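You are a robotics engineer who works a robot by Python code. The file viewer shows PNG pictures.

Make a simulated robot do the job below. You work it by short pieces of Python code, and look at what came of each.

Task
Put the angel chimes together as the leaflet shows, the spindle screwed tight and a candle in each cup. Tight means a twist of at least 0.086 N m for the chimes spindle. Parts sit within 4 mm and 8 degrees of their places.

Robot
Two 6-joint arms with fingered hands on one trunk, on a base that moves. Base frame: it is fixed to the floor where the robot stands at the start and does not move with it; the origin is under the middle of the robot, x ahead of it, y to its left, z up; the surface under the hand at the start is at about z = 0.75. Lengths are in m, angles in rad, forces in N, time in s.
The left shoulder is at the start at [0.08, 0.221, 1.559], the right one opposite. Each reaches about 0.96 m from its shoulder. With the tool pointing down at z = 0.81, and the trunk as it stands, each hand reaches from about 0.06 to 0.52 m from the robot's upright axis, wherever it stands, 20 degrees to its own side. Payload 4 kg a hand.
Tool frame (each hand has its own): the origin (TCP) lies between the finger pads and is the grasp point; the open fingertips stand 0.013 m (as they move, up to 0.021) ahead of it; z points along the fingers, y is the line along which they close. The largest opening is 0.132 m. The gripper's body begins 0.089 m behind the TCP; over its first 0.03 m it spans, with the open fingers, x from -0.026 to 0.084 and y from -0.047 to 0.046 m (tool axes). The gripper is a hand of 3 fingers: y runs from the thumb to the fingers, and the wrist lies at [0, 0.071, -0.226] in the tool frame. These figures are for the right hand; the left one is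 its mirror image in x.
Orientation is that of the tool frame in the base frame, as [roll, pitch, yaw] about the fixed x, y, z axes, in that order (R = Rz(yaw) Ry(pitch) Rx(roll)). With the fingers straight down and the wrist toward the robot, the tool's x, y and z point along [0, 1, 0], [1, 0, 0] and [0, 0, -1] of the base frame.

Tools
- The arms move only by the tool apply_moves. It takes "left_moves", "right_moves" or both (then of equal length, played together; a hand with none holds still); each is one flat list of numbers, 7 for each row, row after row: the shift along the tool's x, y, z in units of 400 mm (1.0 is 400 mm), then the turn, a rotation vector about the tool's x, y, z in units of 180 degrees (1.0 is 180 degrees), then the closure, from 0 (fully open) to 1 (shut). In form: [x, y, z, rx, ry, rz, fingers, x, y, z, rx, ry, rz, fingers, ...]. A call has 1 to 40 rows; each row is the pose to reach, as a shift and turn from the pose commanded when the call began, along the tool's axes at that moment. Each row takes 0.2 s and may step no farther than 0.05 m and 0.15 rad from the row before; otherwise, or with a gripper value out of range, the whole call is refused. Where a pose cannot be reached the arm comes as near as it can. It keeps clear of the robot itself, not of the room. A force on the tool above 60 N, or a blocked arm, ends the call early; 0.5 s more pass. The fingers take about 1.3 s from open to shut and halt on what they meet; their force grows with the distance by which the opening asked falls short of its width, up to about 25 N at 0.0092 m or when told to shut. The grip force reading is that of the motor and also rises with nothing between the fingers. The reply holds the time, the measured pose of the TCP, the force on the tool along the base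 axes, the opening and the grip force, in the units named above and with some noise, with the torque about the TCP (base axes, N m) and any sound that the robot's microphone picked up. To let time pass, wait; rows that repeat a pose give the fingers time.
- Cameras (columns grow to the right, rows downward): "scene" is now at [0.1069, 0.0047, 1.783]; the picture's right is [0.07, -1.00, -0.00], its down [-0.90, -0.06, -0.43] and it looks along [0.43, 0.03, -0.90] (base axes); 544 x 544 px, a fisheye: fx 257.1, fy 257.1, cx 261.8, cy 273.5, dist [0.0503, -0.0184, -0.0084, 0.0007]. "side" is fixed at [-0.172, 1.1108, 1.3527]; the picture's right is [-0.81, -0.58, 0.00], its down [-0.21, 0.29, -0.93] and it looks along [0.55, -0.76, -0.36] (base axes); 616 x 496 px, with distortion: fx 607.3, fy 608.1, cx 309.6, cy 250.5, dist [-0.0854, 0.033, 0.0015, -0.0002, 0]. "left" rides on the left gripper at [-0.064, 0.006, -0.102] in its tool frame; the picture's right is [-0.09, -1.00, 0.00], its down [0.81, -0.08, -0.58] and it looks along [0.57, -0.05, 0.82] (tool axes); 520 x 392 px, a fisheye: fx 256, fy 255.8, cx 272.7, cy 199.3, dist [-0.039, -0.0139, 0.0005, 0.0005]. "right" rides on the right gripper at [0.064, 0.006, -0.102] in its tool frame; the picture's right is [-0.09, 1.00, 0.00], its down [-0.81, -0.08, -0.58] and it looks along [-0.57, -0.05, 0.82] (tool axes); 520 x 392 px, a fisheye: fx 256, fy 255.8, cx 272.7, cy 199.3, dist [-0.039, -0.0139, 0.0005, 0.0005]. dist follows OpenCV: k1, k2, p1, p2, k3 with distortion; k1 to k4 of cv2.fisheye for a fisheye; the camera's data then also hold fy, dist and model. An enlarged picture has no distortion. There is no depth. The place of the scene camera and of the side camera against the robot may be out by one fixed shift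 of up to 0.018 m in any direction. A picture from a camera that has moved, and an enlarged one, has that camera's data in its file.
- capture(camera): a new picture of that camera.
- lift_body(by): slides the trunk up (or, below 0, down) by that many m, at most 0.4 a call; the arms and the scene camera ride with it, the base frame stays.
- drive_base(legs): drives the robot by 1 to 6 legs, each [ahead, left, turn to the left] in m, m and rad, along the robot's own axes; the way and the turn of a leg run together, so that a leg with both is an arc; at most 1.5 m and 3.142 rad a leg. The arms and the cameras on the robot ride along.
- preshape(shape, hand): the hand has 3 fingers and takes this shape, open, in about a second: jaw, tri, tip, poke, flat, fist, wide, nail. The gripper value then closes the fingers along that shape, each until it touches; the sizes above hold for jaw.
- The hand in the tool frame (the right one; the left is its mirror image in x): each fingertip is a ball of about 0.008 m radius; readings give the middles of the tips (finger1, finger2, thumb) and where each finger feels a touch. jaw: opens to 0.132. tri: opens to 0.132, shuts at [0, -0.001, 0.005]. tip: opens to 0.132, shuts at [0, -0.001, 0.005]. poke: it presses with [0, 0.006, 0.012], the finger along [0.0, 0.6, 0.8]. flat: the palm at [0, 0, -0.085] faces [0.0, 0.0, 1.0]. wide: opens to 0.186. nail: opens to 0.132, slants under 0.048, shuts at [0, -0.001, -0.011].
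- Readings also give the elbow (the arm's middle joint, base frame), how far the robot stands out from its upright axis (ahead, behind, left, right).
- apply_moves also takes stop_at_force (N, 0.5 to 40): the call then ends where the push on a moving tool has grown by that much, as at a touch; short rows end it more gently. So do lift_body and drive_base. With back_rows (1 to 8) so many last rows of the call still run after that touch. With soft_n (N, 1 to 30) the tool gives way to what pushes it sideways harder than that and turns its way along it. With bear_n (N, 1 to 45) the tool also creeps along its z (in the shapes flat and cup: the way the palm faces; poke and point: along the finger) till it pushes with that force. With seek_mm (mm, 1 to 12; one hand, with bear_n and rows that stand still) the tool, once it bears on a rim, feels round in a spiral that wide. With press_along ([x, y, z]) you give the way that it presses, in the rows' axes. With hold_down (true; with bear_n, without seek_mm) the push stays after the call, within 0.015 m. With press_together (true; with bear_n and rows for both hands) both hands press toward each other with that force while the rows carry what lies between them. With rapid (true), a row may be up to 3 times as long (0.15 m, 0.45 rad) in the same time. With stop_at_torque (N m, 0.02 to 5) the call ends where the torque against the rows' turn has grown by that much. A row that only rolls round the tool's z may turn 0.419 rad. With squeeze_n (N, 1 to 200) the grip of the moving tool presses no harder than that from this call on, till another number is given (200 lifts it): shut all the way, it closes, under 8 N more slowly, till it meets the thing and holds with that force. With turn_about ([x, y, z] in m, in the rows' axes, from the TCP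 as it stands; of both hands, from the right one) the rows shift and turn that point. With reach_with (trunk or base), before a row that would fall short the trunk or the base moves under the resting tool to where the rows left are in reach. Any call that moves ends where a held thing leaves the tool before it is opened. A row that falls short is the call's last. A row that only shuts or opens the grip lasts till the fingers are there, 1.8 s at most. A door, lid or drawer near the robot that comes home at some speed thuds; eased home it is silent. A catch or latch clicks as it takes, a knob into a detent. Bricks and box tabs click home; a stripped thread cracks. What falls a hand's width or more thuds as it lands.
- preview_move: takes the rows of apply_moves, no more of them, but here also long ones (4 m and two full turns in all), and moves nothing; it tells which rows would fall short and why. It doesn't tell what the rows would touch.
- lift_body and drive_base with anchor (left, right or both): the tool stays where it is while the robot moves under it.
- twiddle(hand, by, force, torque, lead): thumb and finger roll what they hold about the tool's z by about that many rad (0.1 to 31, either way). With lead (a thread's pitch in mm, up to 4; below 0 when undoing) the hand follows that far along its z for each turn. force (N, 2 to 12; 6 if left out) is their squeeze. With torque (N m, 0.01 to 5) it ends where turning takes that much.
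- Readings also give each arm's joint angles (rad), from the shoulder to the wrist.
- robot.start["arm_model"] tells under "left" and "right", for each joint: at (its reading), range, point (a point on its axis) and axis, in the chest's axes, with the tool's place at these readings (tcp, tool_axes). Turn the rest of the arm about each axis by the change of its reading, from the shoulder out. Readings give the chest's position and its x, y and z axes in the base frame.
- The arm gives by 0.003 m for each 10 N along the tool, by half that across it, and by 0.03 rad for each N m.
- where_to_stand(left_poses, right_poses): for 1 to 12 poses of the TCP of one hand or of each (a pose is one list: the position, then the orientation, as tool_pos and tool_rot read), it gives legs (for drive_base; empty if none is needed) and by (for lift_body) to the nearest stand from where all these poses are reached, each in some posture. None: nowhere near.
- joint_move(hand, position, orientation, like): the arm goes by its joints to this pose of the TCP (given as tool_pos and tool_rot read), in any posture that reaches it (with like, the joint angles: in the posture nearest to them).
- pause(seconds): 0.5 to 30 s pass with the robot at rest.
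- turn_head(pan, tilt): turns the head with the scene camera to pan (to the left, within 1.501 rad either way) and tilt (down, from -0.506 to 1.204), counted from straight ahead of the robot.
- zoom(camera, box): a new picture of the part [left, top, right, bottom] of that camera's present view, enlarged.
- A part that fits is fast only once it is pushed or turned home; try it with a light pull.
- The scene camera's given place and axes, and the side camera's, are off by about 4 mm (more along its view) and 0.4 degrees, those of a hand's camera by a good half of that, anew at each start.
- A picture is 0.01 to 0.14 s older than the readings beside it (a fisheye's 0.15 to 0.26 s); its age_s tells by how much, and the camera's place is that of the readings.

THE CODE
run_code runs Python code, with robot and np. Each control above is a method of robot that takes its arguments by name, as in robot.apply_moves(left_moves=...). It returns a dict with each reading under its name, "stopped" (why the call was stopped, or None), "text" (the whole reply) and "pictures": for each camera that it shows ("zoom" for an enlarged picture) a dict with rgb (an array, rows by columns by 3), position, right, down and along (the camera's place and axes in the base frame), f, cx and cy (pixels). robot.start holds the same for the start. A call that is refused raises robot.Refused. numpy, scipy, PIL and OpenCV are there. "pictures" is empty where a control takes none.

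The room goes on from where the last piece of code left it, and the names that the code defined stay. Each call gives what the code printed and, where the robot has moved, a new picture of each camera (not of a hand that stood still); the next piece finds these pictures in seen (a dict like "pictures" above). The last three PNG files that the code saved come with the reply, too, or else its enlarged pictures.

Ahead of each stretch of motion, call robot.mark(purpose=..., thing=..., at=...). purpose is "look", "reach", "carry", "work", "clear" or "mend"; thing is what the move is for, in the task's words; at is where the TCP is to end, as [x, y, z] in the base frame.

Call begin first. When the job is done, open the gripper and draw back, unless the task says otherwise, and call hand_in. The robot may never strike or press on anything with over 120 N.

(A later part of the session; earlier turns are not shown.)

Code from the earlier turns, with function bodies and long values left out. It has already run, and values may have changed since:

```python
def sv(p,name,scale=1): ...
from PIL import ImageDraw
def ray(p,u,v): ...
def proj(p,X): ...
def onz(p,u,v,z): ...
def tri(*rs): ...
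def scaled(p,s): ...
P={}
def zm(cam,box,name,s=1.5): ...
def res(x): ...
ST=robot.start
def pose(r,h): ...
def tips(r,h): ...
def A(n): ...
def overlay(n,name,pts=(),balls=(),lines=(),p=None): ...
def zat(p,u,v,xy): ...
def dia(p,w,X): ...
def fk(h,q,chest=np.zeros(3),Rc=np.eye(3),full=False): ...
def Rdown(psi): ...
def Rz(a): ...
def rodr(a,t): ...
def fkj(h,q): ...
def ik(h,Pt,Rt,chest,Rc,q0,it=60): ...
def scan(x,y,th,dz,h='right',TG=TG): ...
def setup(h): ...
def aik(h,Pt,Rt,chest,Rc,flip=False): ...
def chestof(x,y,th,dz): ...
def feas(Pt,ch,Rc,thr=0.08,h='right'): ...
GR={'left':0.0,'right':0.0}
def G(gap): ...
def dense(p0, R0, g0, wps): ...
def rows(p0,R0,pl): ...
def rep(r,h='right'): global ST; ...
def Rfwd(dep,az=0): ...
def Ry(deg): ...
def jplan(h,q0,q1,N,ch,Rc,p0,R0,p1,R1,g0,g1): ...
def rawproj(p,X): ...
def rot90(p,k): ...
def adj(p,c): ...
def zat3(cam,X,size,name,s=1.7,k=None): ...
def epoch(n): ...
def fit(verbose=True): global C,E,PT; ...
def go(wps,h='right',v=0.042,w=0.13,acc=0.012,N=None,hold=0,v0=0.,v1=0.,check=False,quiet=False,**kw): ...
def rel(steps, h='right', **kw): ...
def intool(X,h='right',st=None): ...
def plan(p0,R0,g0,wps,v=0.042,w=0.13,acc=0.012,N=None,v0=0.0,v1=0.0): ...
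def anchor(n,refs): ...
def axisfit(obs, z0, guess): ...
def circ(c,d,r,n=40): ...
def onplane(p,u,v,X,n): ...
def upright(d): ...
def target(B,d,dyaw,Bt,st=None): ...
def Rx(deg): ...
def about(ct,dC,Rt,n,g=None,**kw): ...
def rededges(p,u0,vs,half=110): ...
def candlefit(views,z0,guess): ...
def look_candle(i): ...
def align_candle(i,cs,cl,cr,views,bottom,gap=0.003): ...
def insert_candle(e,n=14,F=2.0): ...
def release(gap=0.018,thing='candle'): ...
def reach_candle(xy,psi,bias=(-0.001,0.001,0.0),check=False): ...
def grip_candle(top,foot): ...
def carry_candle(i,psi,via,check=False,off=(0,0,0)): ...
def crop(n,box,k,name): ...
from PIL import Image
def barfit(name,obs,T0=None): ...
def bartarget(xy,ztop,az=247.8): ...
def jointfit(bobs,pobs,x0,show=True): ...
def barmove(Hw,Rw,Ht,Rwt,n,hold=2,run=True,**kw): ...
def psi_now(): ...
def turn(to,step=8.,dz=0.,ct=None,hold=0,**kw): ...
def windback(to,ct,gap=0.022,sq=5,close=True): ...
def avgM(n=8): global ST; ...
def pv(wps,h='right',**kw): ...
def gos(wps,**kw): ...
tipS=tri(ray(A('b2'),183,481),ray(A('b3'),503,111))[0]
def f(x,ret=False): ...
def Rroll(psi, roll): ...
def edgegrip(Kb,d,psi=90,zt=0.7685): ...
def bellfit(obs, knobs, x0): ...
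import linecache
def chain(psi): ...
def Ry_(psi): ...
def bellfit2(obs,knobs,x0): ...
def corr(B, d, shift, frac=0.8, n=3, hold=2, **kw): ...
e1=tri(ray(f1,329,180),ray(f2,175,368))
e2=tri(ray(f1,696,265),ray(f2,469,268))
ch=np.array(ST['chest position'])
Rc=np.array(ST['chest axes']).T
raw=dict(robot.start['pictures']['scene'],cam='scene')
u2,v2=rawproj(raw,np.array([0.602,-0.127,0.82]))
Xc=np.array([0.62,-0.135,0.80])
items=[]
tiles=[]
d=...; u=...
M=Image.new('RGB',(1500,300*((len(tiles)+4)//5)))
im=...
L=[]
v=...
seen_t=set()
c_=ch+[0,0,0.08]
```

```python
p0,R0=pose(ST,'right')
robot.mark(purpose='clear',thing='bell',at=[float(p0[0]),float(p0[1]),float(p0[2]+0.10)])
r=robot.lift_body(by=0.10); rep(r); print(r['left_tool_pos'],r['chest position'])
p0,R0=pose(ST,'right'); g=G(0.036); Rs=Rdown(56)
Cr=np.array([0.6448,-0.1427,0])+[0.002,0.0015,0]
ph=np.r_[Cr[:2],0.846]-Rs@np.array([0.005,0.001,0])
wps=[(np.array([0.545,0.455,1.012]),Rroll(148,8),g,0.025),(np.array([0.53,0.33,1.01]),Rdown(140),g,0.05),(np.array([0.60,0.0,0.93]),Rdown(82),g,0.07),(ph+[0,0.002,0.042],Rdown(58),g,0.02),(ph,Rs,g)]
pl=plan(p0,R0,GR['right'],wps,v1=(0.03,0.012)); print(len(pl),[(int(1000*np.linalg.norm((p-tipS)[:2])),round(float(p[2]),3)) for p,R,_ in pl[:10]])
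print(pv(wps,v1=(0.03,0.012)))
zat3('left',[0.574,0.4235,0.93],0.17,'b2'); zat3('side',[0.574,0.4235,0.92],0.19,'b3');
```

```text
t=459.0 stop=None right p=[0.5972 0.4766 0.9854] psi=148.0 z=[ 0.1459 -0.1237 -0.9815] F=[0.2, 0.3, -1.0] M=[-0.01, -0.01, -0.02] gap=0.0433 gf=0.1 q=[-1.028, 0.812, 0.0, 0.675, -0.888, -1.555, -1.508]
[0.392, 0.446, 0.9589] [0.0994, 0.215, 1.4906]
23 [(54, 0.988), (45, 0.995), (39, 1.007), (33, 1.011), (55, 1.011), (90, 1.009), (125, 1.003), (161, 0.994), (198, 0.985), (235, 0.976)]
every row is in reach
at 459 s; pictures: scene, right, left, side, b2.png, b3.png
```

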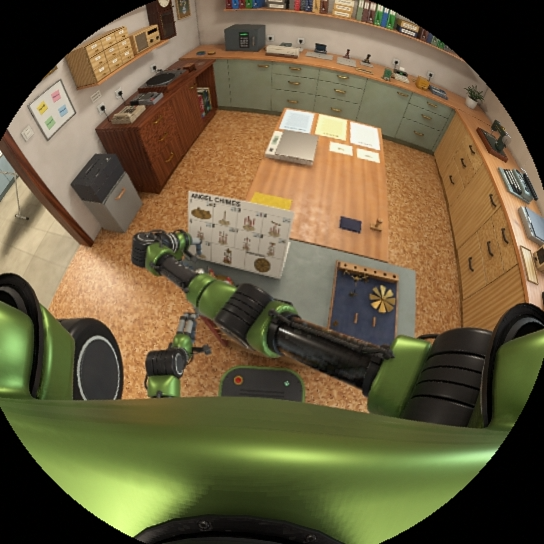

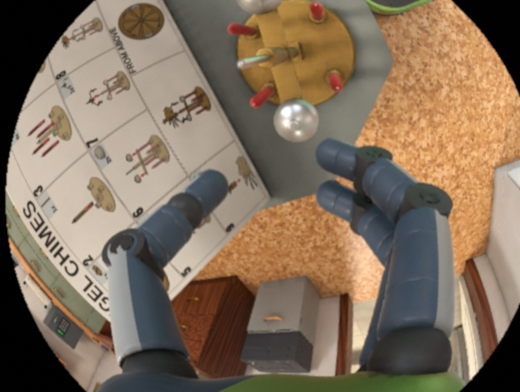

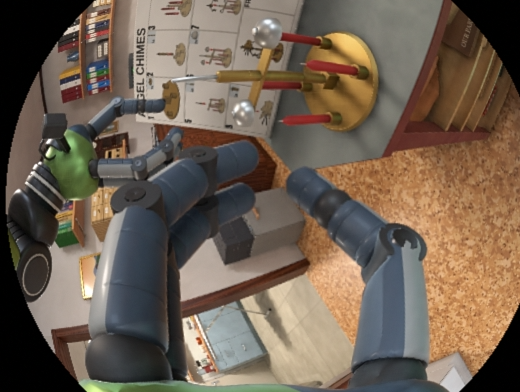

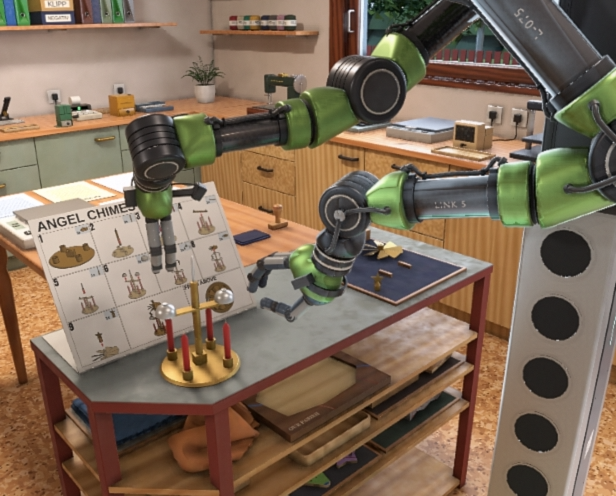

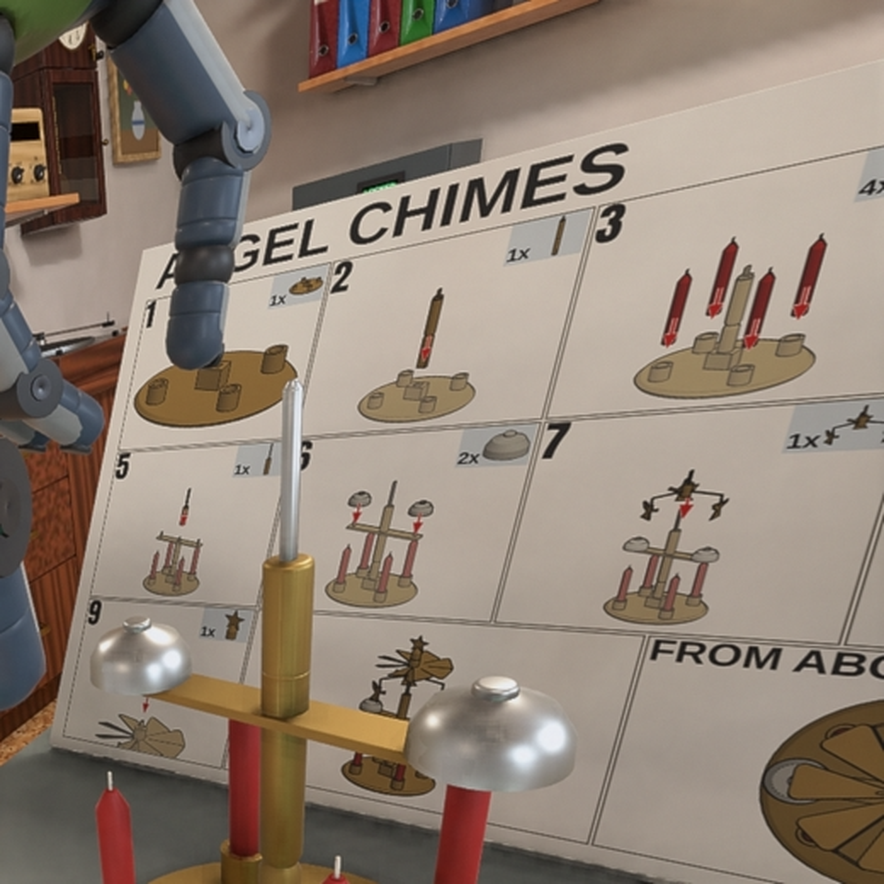

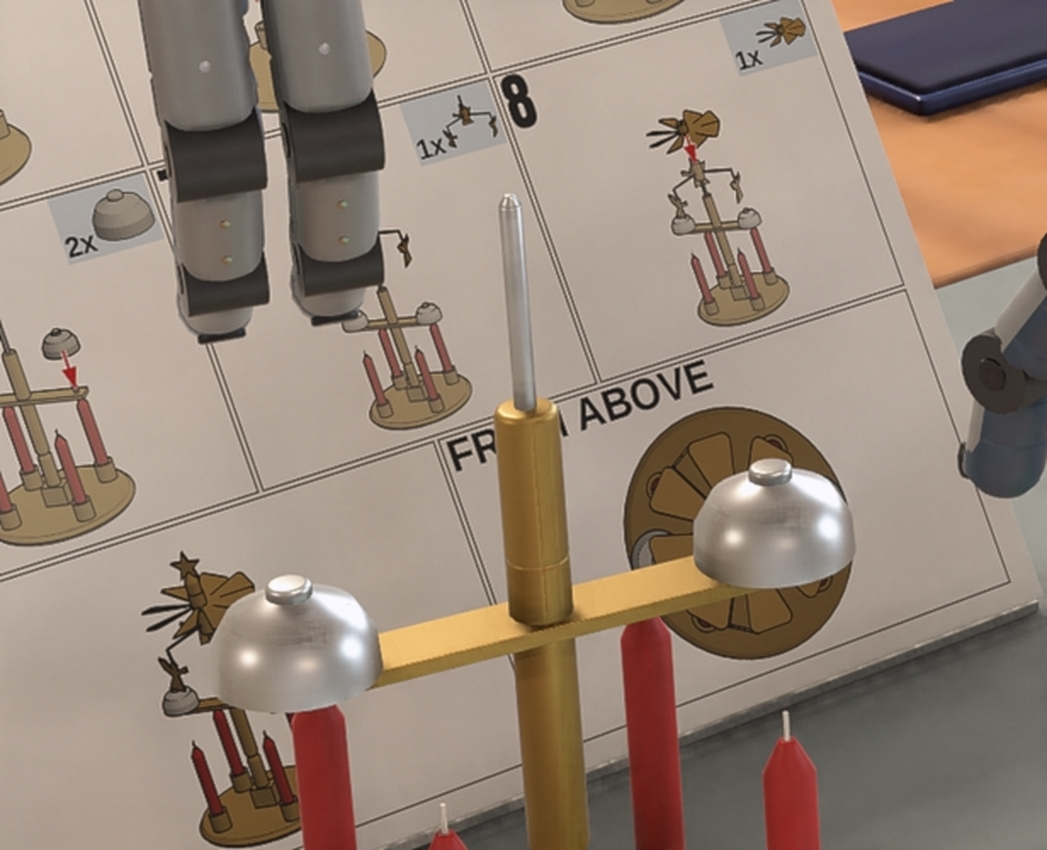

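```python
tipS=tri(ray(A('b2'),294,380),ray(A('b3'),510,196)); print(tipS); tipS=tipS[0]
wps=[(np.array([0.572,0.465,1.016]),Rroll(148,9),g,0.02),(np.array([0.55,0.33,1.015]),Rdown(140),g,0.05),(np.array([0.61,0.0,0.93]),Rdown(82),g,0.07),(ph+[0,0.002,0.042],Rdown(58),g,0.02),(ph,Rs,g)]
robot.mark(purpose='reach',thing='angel carrier',at=[float(ph[0]),float(ph[1]),0.820])
r=gos(wps,v1=(0.03,0.012),hold=2)
zat3('right',np.r_[Cr[:2],0.815],0.16,'s1'); zat3('right',np.r_[Cr[:2],0.825],0.07,'s2');
```

```text
(array([0.5731, 0.4237, 0.9754]), [np.float64(0.9), np.float64(0.9)])
every row is in reach
t=464.4 stop=None right p=[ 0.6519 -0.1446  0.8435] psi=56.1 z=[-0.0063  0.005  -1.    ] F=[0.3, 0.4, 0.2] M=[0.01, -0.01, -0.02] gap=0.0358 gf=0.0 q=[0.161, 0.419, 0.0, 0.984, -0.625, -1.716, -1.131]
   | left_mean force: [-0.03, 0.01, 0.09] | right_mean force: [0.28, -0.01, 0.15] | right joints allow a turn about the tool's z of: [4.189, -1.745]
at 464 s; pictures: scene, right, side, s1.png, s2.png
```

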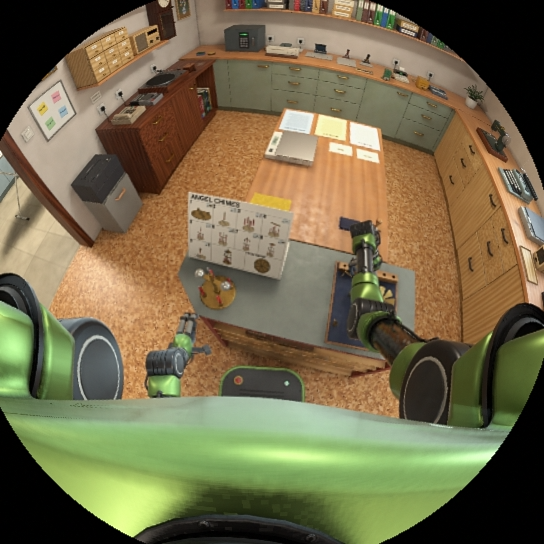

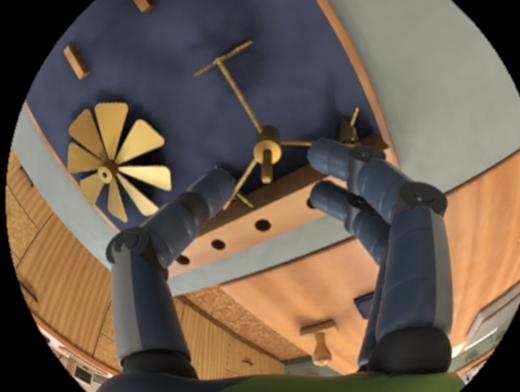

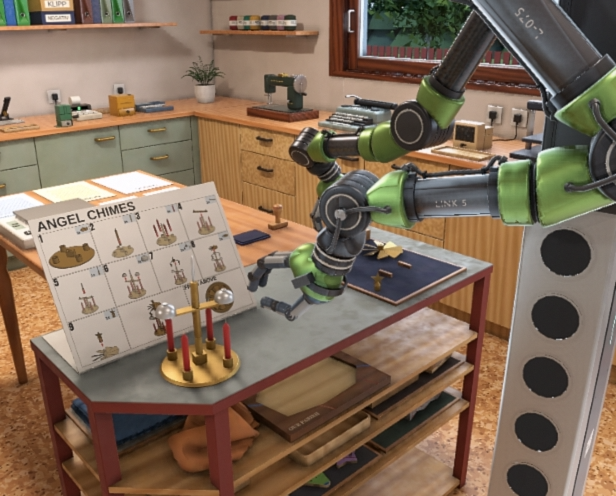

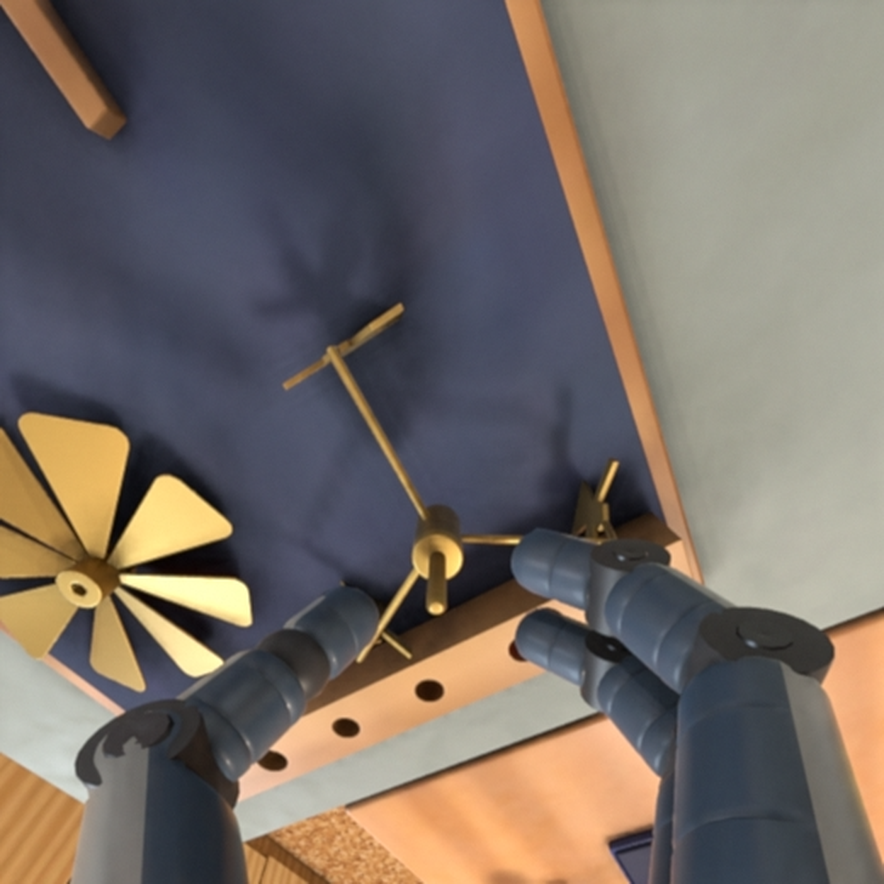

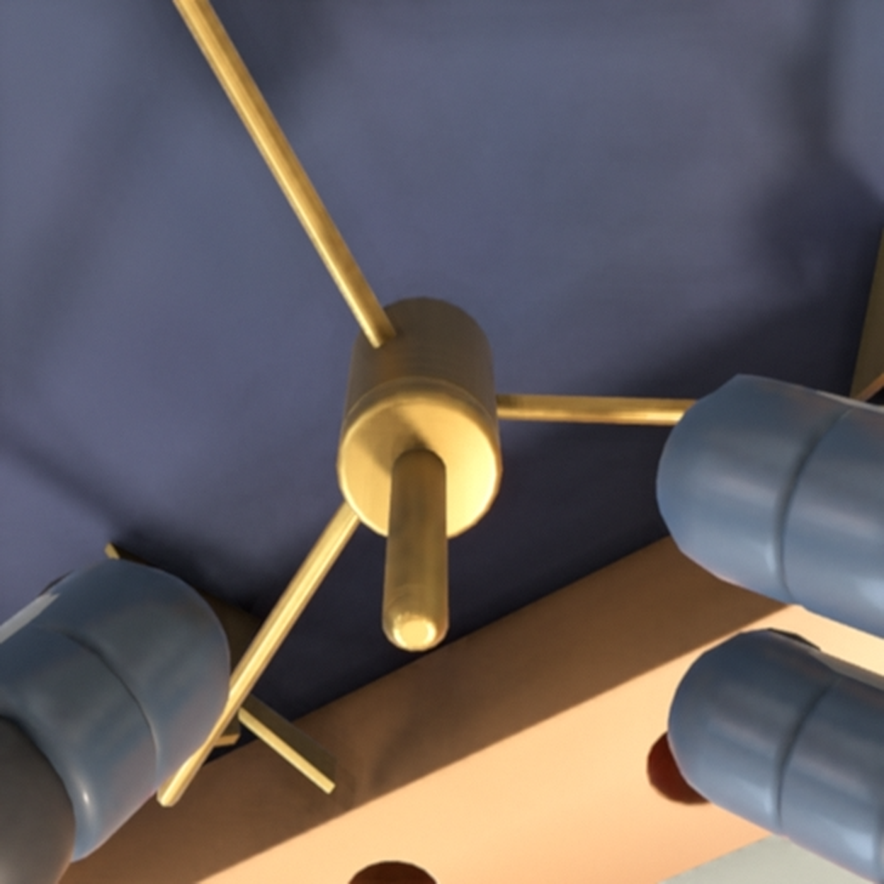

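```python
s1=A('s1'); s2=A('s2')
for zh in (0.817,0.819,0.821,0.823):
    H=onz(s2,419,468,zh); T=onz(s2,415,630,zh+0.0284); E1=onz(s1,331,349,zh-0.0155); E2=onz(s2,168,801,zh-0.0155)
    print(zh,np.round(intool(H)*1000,1),'pin-hub',np.round((T-H)*1000,1),'dia',round(163/s2['f']*((H-s2['position'])@s2['along'])*1000,2),'arms',[ (round(np.linalg.norm((E-H)[:2])*1000,1),round(np.degrees(np.arctan2(*(E-H)[1::-1])),1)) for E in (E1,E2)],round(np.linalg.norm(E1-E2)/3**.5*1000,1))
print(np.linalg.norm(e1[0]-e2[0])/3**.5)
```

```text
0.817 [ 3.2 -2.5 26.5] pin-hub [ 0.5 -0.4 28.4] dia 15.09 arms [(np.float64(58.6), np.float64(168.7)), (np.float64(59.0), np.float64(-70.9))] 58.9
0.819 [ 4.1 -2.4 24.5] pin-hub [ 0.3 -0.2 28.4] dia 14.85 arms [(np.float64(57.7), np.float64(168.7)), (np.float64(58.2), np.float64(-70.9))] 58.1
0.821 [ 5.  -2.3 22.5] pin-hub [ 0.1 -0.  28.4] dia 14.61 arms [(np.float64(56.8), np.float64(168.8)), (np.float64(57.5), np.float64(-70.8))] 57.3
0.823 [ 6.  -2.2 20.5] pin-hub [-0.1  0.2 28.4] dia 14.38 arms [(np.float64(55.9), np.float64(168.8)), (np.float64(56.8), np.float64(-70.8))] 56.5
0.05712073971967451
at 464 s; pictures: none, as the robot has not moved
```

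```python
p0,R0=pose(ST,'right'); d=R0@np.array([0,-0.002,0])
zs=[(0.004,.3,0.034),(0.009,.6,0.032),(0.014,.9,0.030),(0.018,1,0.028),(0.0205,1,0.027),(0.0215,1,0.027),(0.0215,1,0.027)]
r=rel([(d[0]*t,d[1]*t,-z,0,G(gp)) for z,t,gp in zs],stop_at_force=2)
print(r.get('right_touch'),r['right_fingertips'])
zat3('right',np.r_[Cr[:2],0.815],0.16,'s1'); zat3('right',np.r_[Cr[:2],0.825],0.07,'s2');
```

```text
t=466.1 stop=None right p=[ 0.6511 -0.1466  0.8225] psi=56.1 z=[-0.0063  0.005  -1.    ] F=[-0.1, -0.6, -0.2] M=[-0.01, 0.05, 0.01] gap=0.0285 gf=0.0 q=[0.164, 0.44, 0.0, 0.888, -0.621, -1.653, -1.089]
   | right joints allow a turn about the tool's z of: [4.189, -1.745]
None [[0.0118, 0.0208, 0.0043], [-0.0126, 0.0211, 0.0056], [0.0003, -0.0237, 0.0041]]
at 466 s; pictures: scene, right, side, s1.png, s2.png
```

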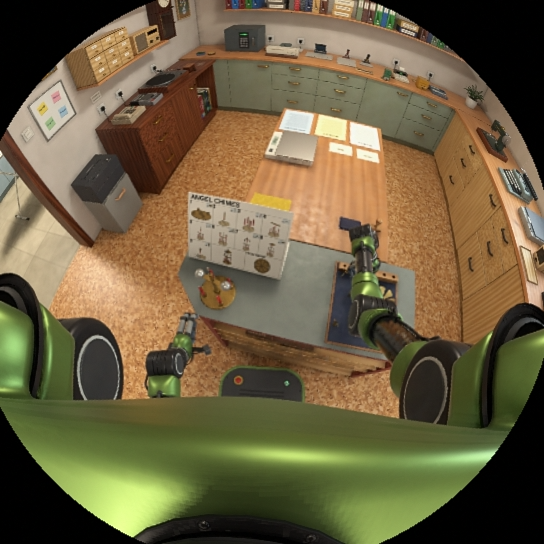

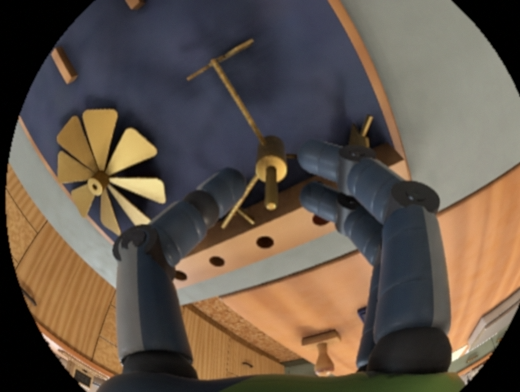

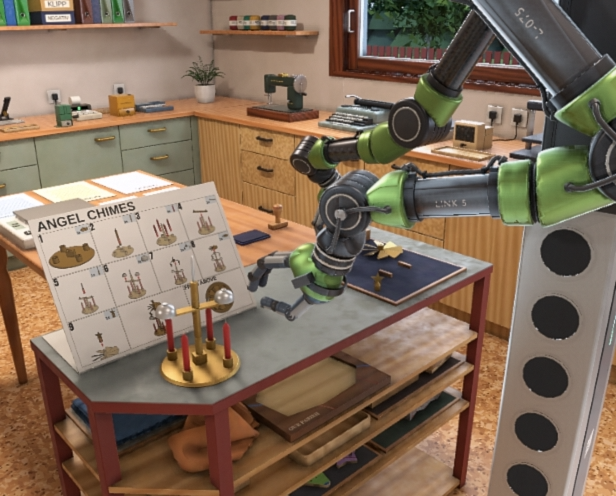

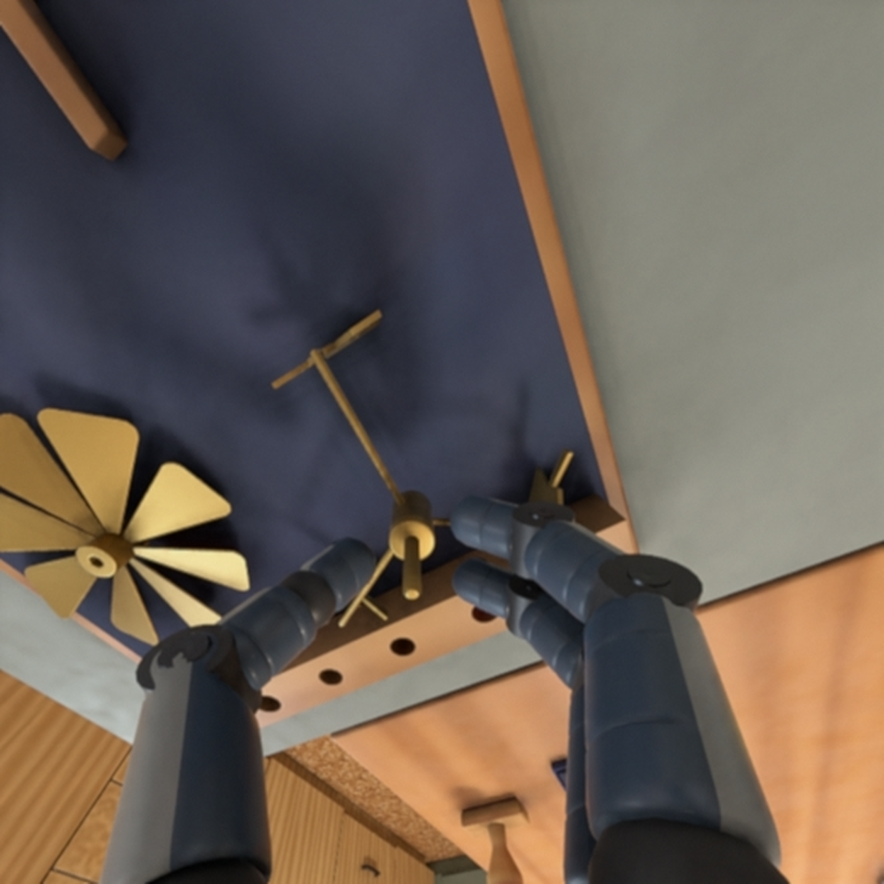

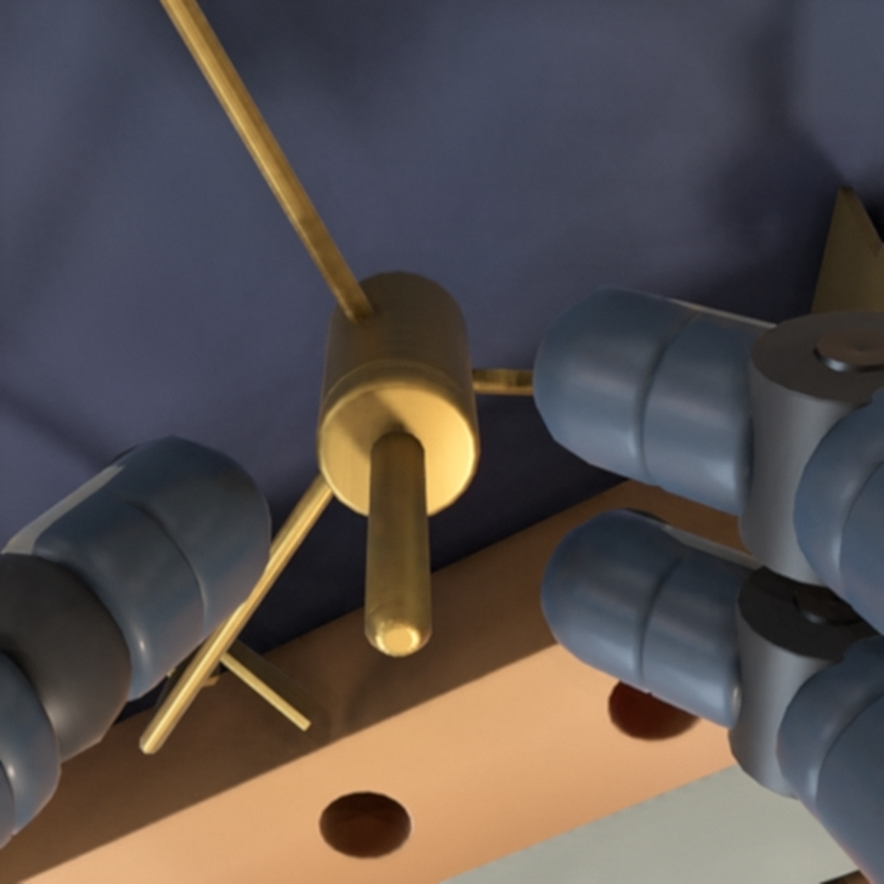

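```python
s1=A('s1'); s2=A('s2')
for zh in (0.819,0.821,0.823):
    H=onz(s2,398,452,zh); T=onz(s2,399,636,zh+0.0284); E1=onz(s1,315,353,zh-0.0155); E2=onz(s2,149,748,zh-0.0155)
    print(zh,np.round(intool(H)*1000,1),'pin-hub',np.round((T-H)*1000,1),'dia',round(161/s2['f']*((H-s2['position'])@s2['along'])*1000,2),round(np.linalg.norm(E1-E2)/3**.5*1000,1))
overlay('s2','o1',balls=[(t,0.008) for t in tips(ST,'right')],pts=list(tips(ST,'right')))
```

```text
0.819 [ 5.1 -1.4  3.5] pin-hub [ 0.3 -0.  28.4] dia 14.85 58.3
0.821 [ 6.1 -1.2  1.5] pin-hub [-0.1  0.2 28.4] dia 14.57 57.4
0.823 [ 7.2 -1.1 -0.4] pin-hub [-0.4  0.5 28.4] dia 14.29 56.4
at 466 s; pictures: o1.png
```

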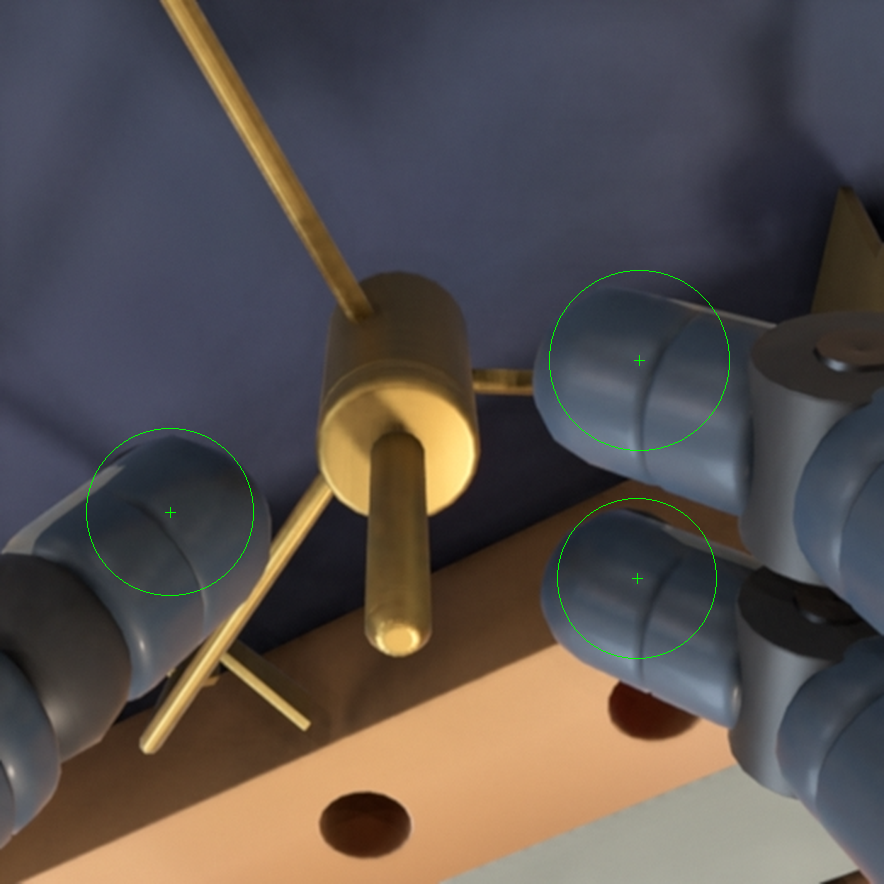

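```python
r=rel([(0,0,-0.0015,0,G(0.022)),(0,0,-0.0015,0,G(0.002))],squeeze_n=5)
print(r.get('right_touch'),r['right_fingertips'])
zat3('right',np.r_[Cr[:2],0.815],0.16,'s1'); zat3('right',np.r_[Cr[:2],0.825],0.07,'s2');
```

```text
t=467.6 stop=None right p=[ 0.6512 -0.1467  0.8218] psi=56.1 z=[-0.0063  0.005  -1.    ] F=[0.7, 0.6, 1.0] M=[0.0, 0.02, -0.03] gap=0.0073 gf=3.5 q=[0.164, 0.442, 0.0, 0.885, -0.621, -1.649, -1.087]
   | right_touch: [[0.0081, 0.0075, 0.0046], -, -] | right joints allow a turn about the tool's z of: [4.189, -1.745]
[[0.0081, 0.0075, 0.0046], None, None] [[0.0119, 0.0149, 0.0047], [-0.0118, 0.0077, 0.0062], [0.0009, -0.0153, 0.0042]]
at 468 s; pictures: scene, right, side, s1.png, s2.png
```

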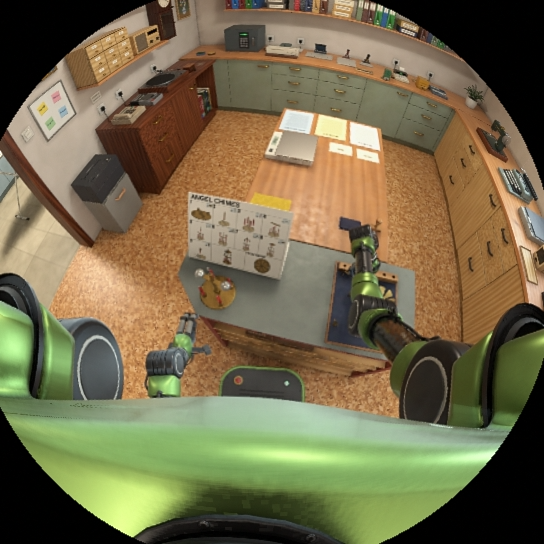

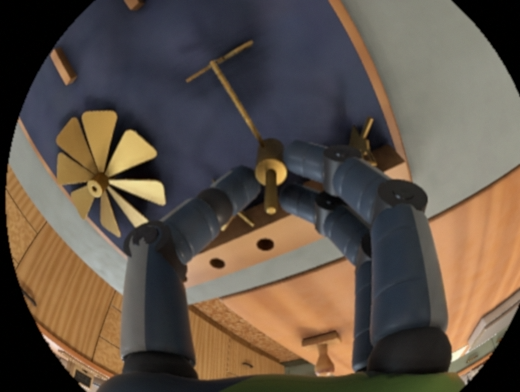

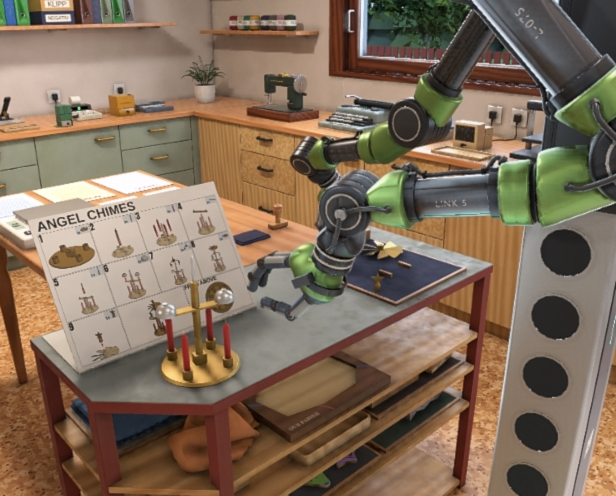

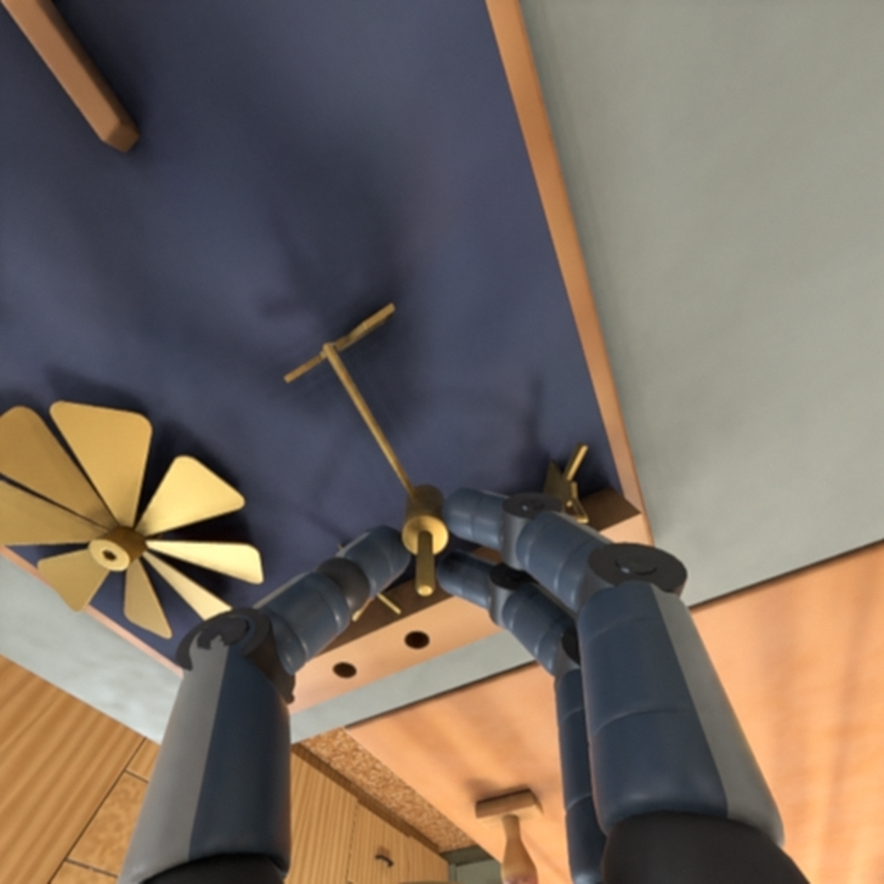

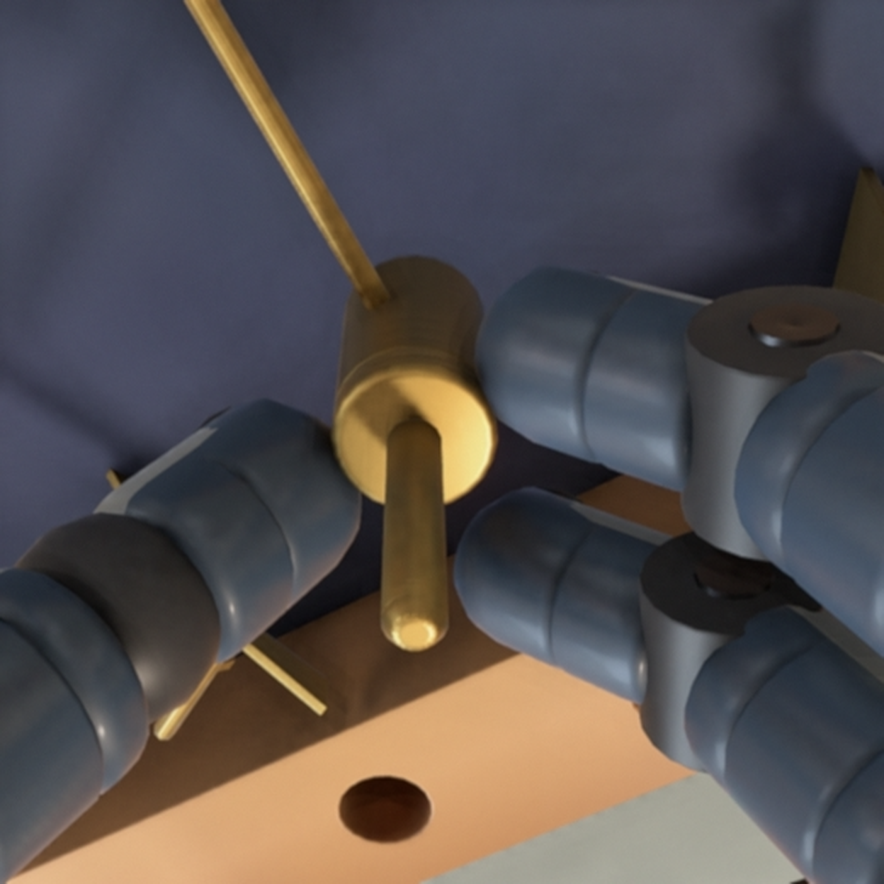

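```python
r=robot.pause(seconds=0.5); rep(r); print(r.get('right_touch'),r['right_fingertips'])
zat3('right',np.r_[Cr[:2],0.815],0.16,'s1'); zat3('right',np.r_[Cr[:2],0.825],0.07,'s2');
```

```text
t=468.1 stop=None right p=[ 0.6511 -0.1468  0.8217] psi=56.1 z=[-0.0063  0.005  -1.    ] F=[-0.2, 0.5, -0.7] M=[0.0, 0.03, 0.04] gap=0.0074 gf=5.4 q=[0.166, 0.442, 0.0, 0.883, -0.621, -1.649, -1.087]
   | left_mean force: [0.03, 0.31, 0.05] | right_mean force: [0.23, 0.2, 0.12] | right_touch: [[0.0087, 0.0078, 0.0053], -, [0.0028, -0.0046, 0.0036]]
[[0.0087, 0.0078, 0.0053], None, [0.0028, -0.0046, 0.0036]] [[0.0119, 0.0149, 0.0047], [-0.0111, 0.0052, 0.0038], [-0.0002, -0.0124, 0.0032]]
at 468 s; pictures: scene, side, s1.png, s2.png
```

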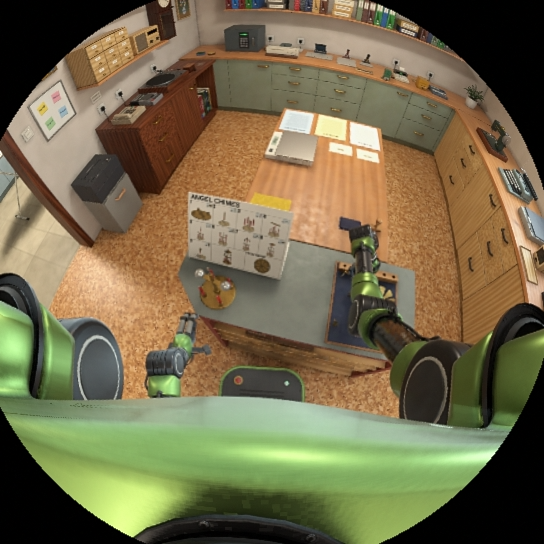

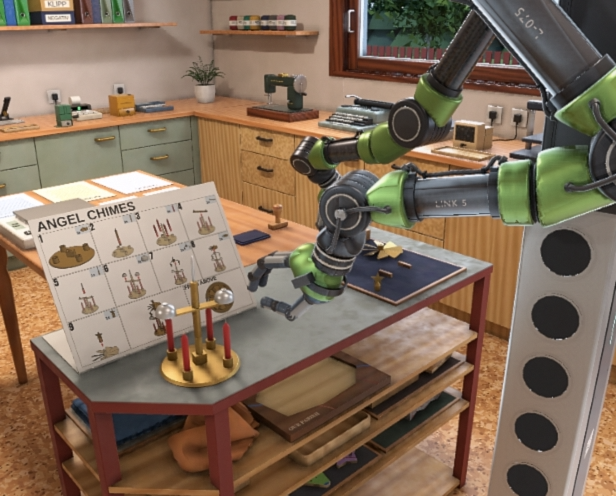

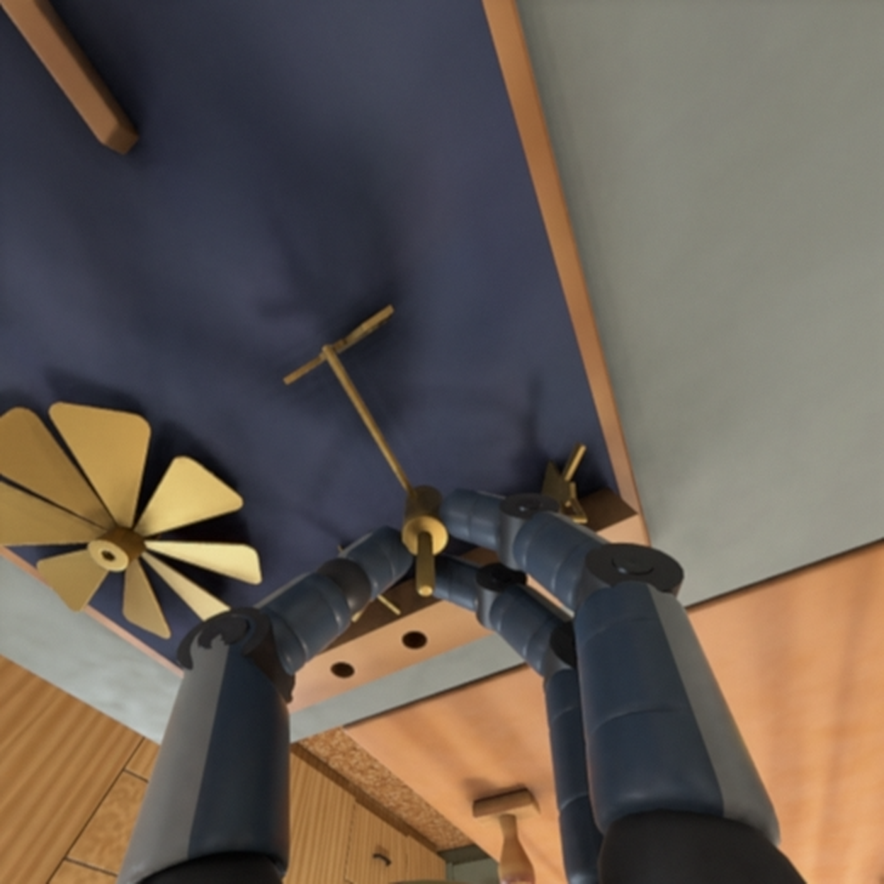

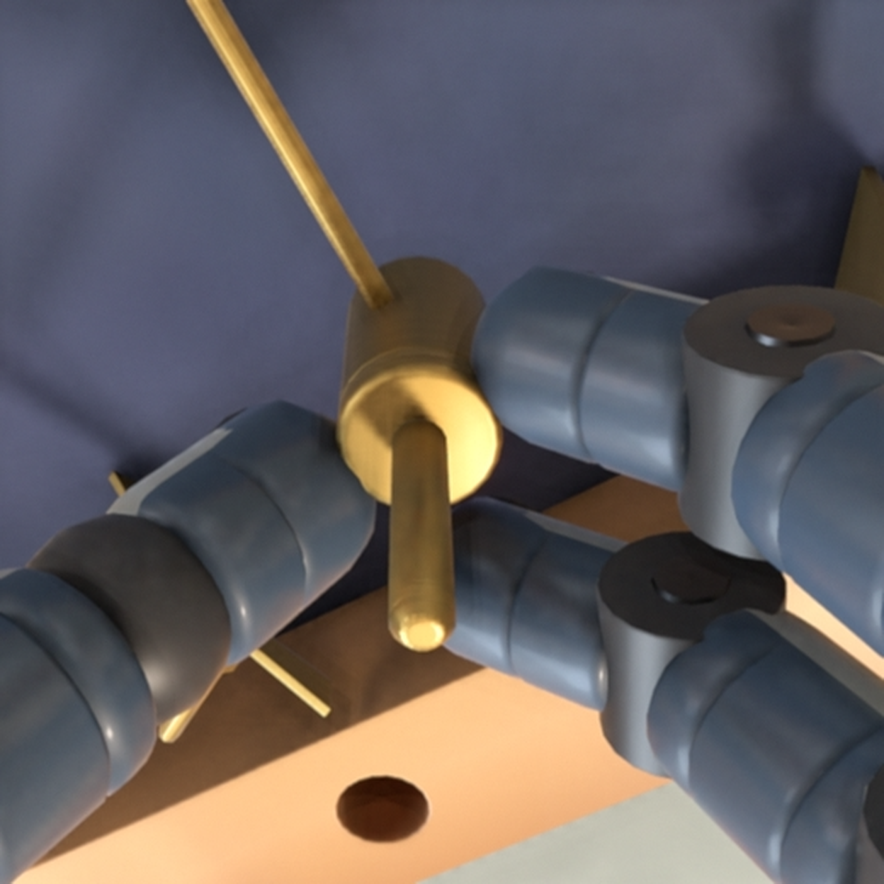

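```python
p0,R0=pose(ST,'right'); P['k0']=P['s1']; P['k1']=P['s2']; g=GR['right']
Xa=R0.T@(np.r_[Cr[:2],0.815]-p0); Xb=R0.T@(np.r_[Cr[:2],0.825]-p0)
robot.mark(purpose='carry',thing='angel carrier',at=[float(tipS[0]),float(tipS[1]),0.98])
r=go([(p0+[-0.002,0.0005,0.012],R0,g,0.005),(p0+[-0.010,0.003,0.036],R0,g)],v=0.010,acc=0.003,hold=2)
print(r.get('right_touch'),r['right_fingertips'])
p,R=pose(ST,'right'); zat3('right',p+R@Xa,0.16,'s1'); zat3('right',p+R@Xb,0.07,'s2');
```

```text
t=470.1 stop=None right p=[ 0.6407 -0.1429  0.8548] psi=56.1 z=[-0.0063  0.005  -1.    ] F=[0.0, 0.6, 0.0] M=[0.03, -0.03, 0.0] gap=0.0074 gf=5.0 q=[0.161, 0.368, 0.0, 1.101, -0.632, -1.768, -1.169]
   | left_mean force: [0.11, -0.43, 0.33] | right_mean force: [0.32, 0.04, -0.49] | right_touch: [[0.0095, 0.008, 0.0056], -, [0.0028, -0.004, 0.0037]] | right joints allow a turn about the tool's z of: [0.698, -1.745]
[[0.0095, 0.008, 0.0056], None, [0.0028, -0.004, 0.0037]] [[0.0119, 0.0149, 0.0047], [-0.0119, 0.0035, 0.0035], [-0.0002, -0.0124, 0.0032]]
at 470 s; pictures: scene, right, side, s1.png, s2.png
```

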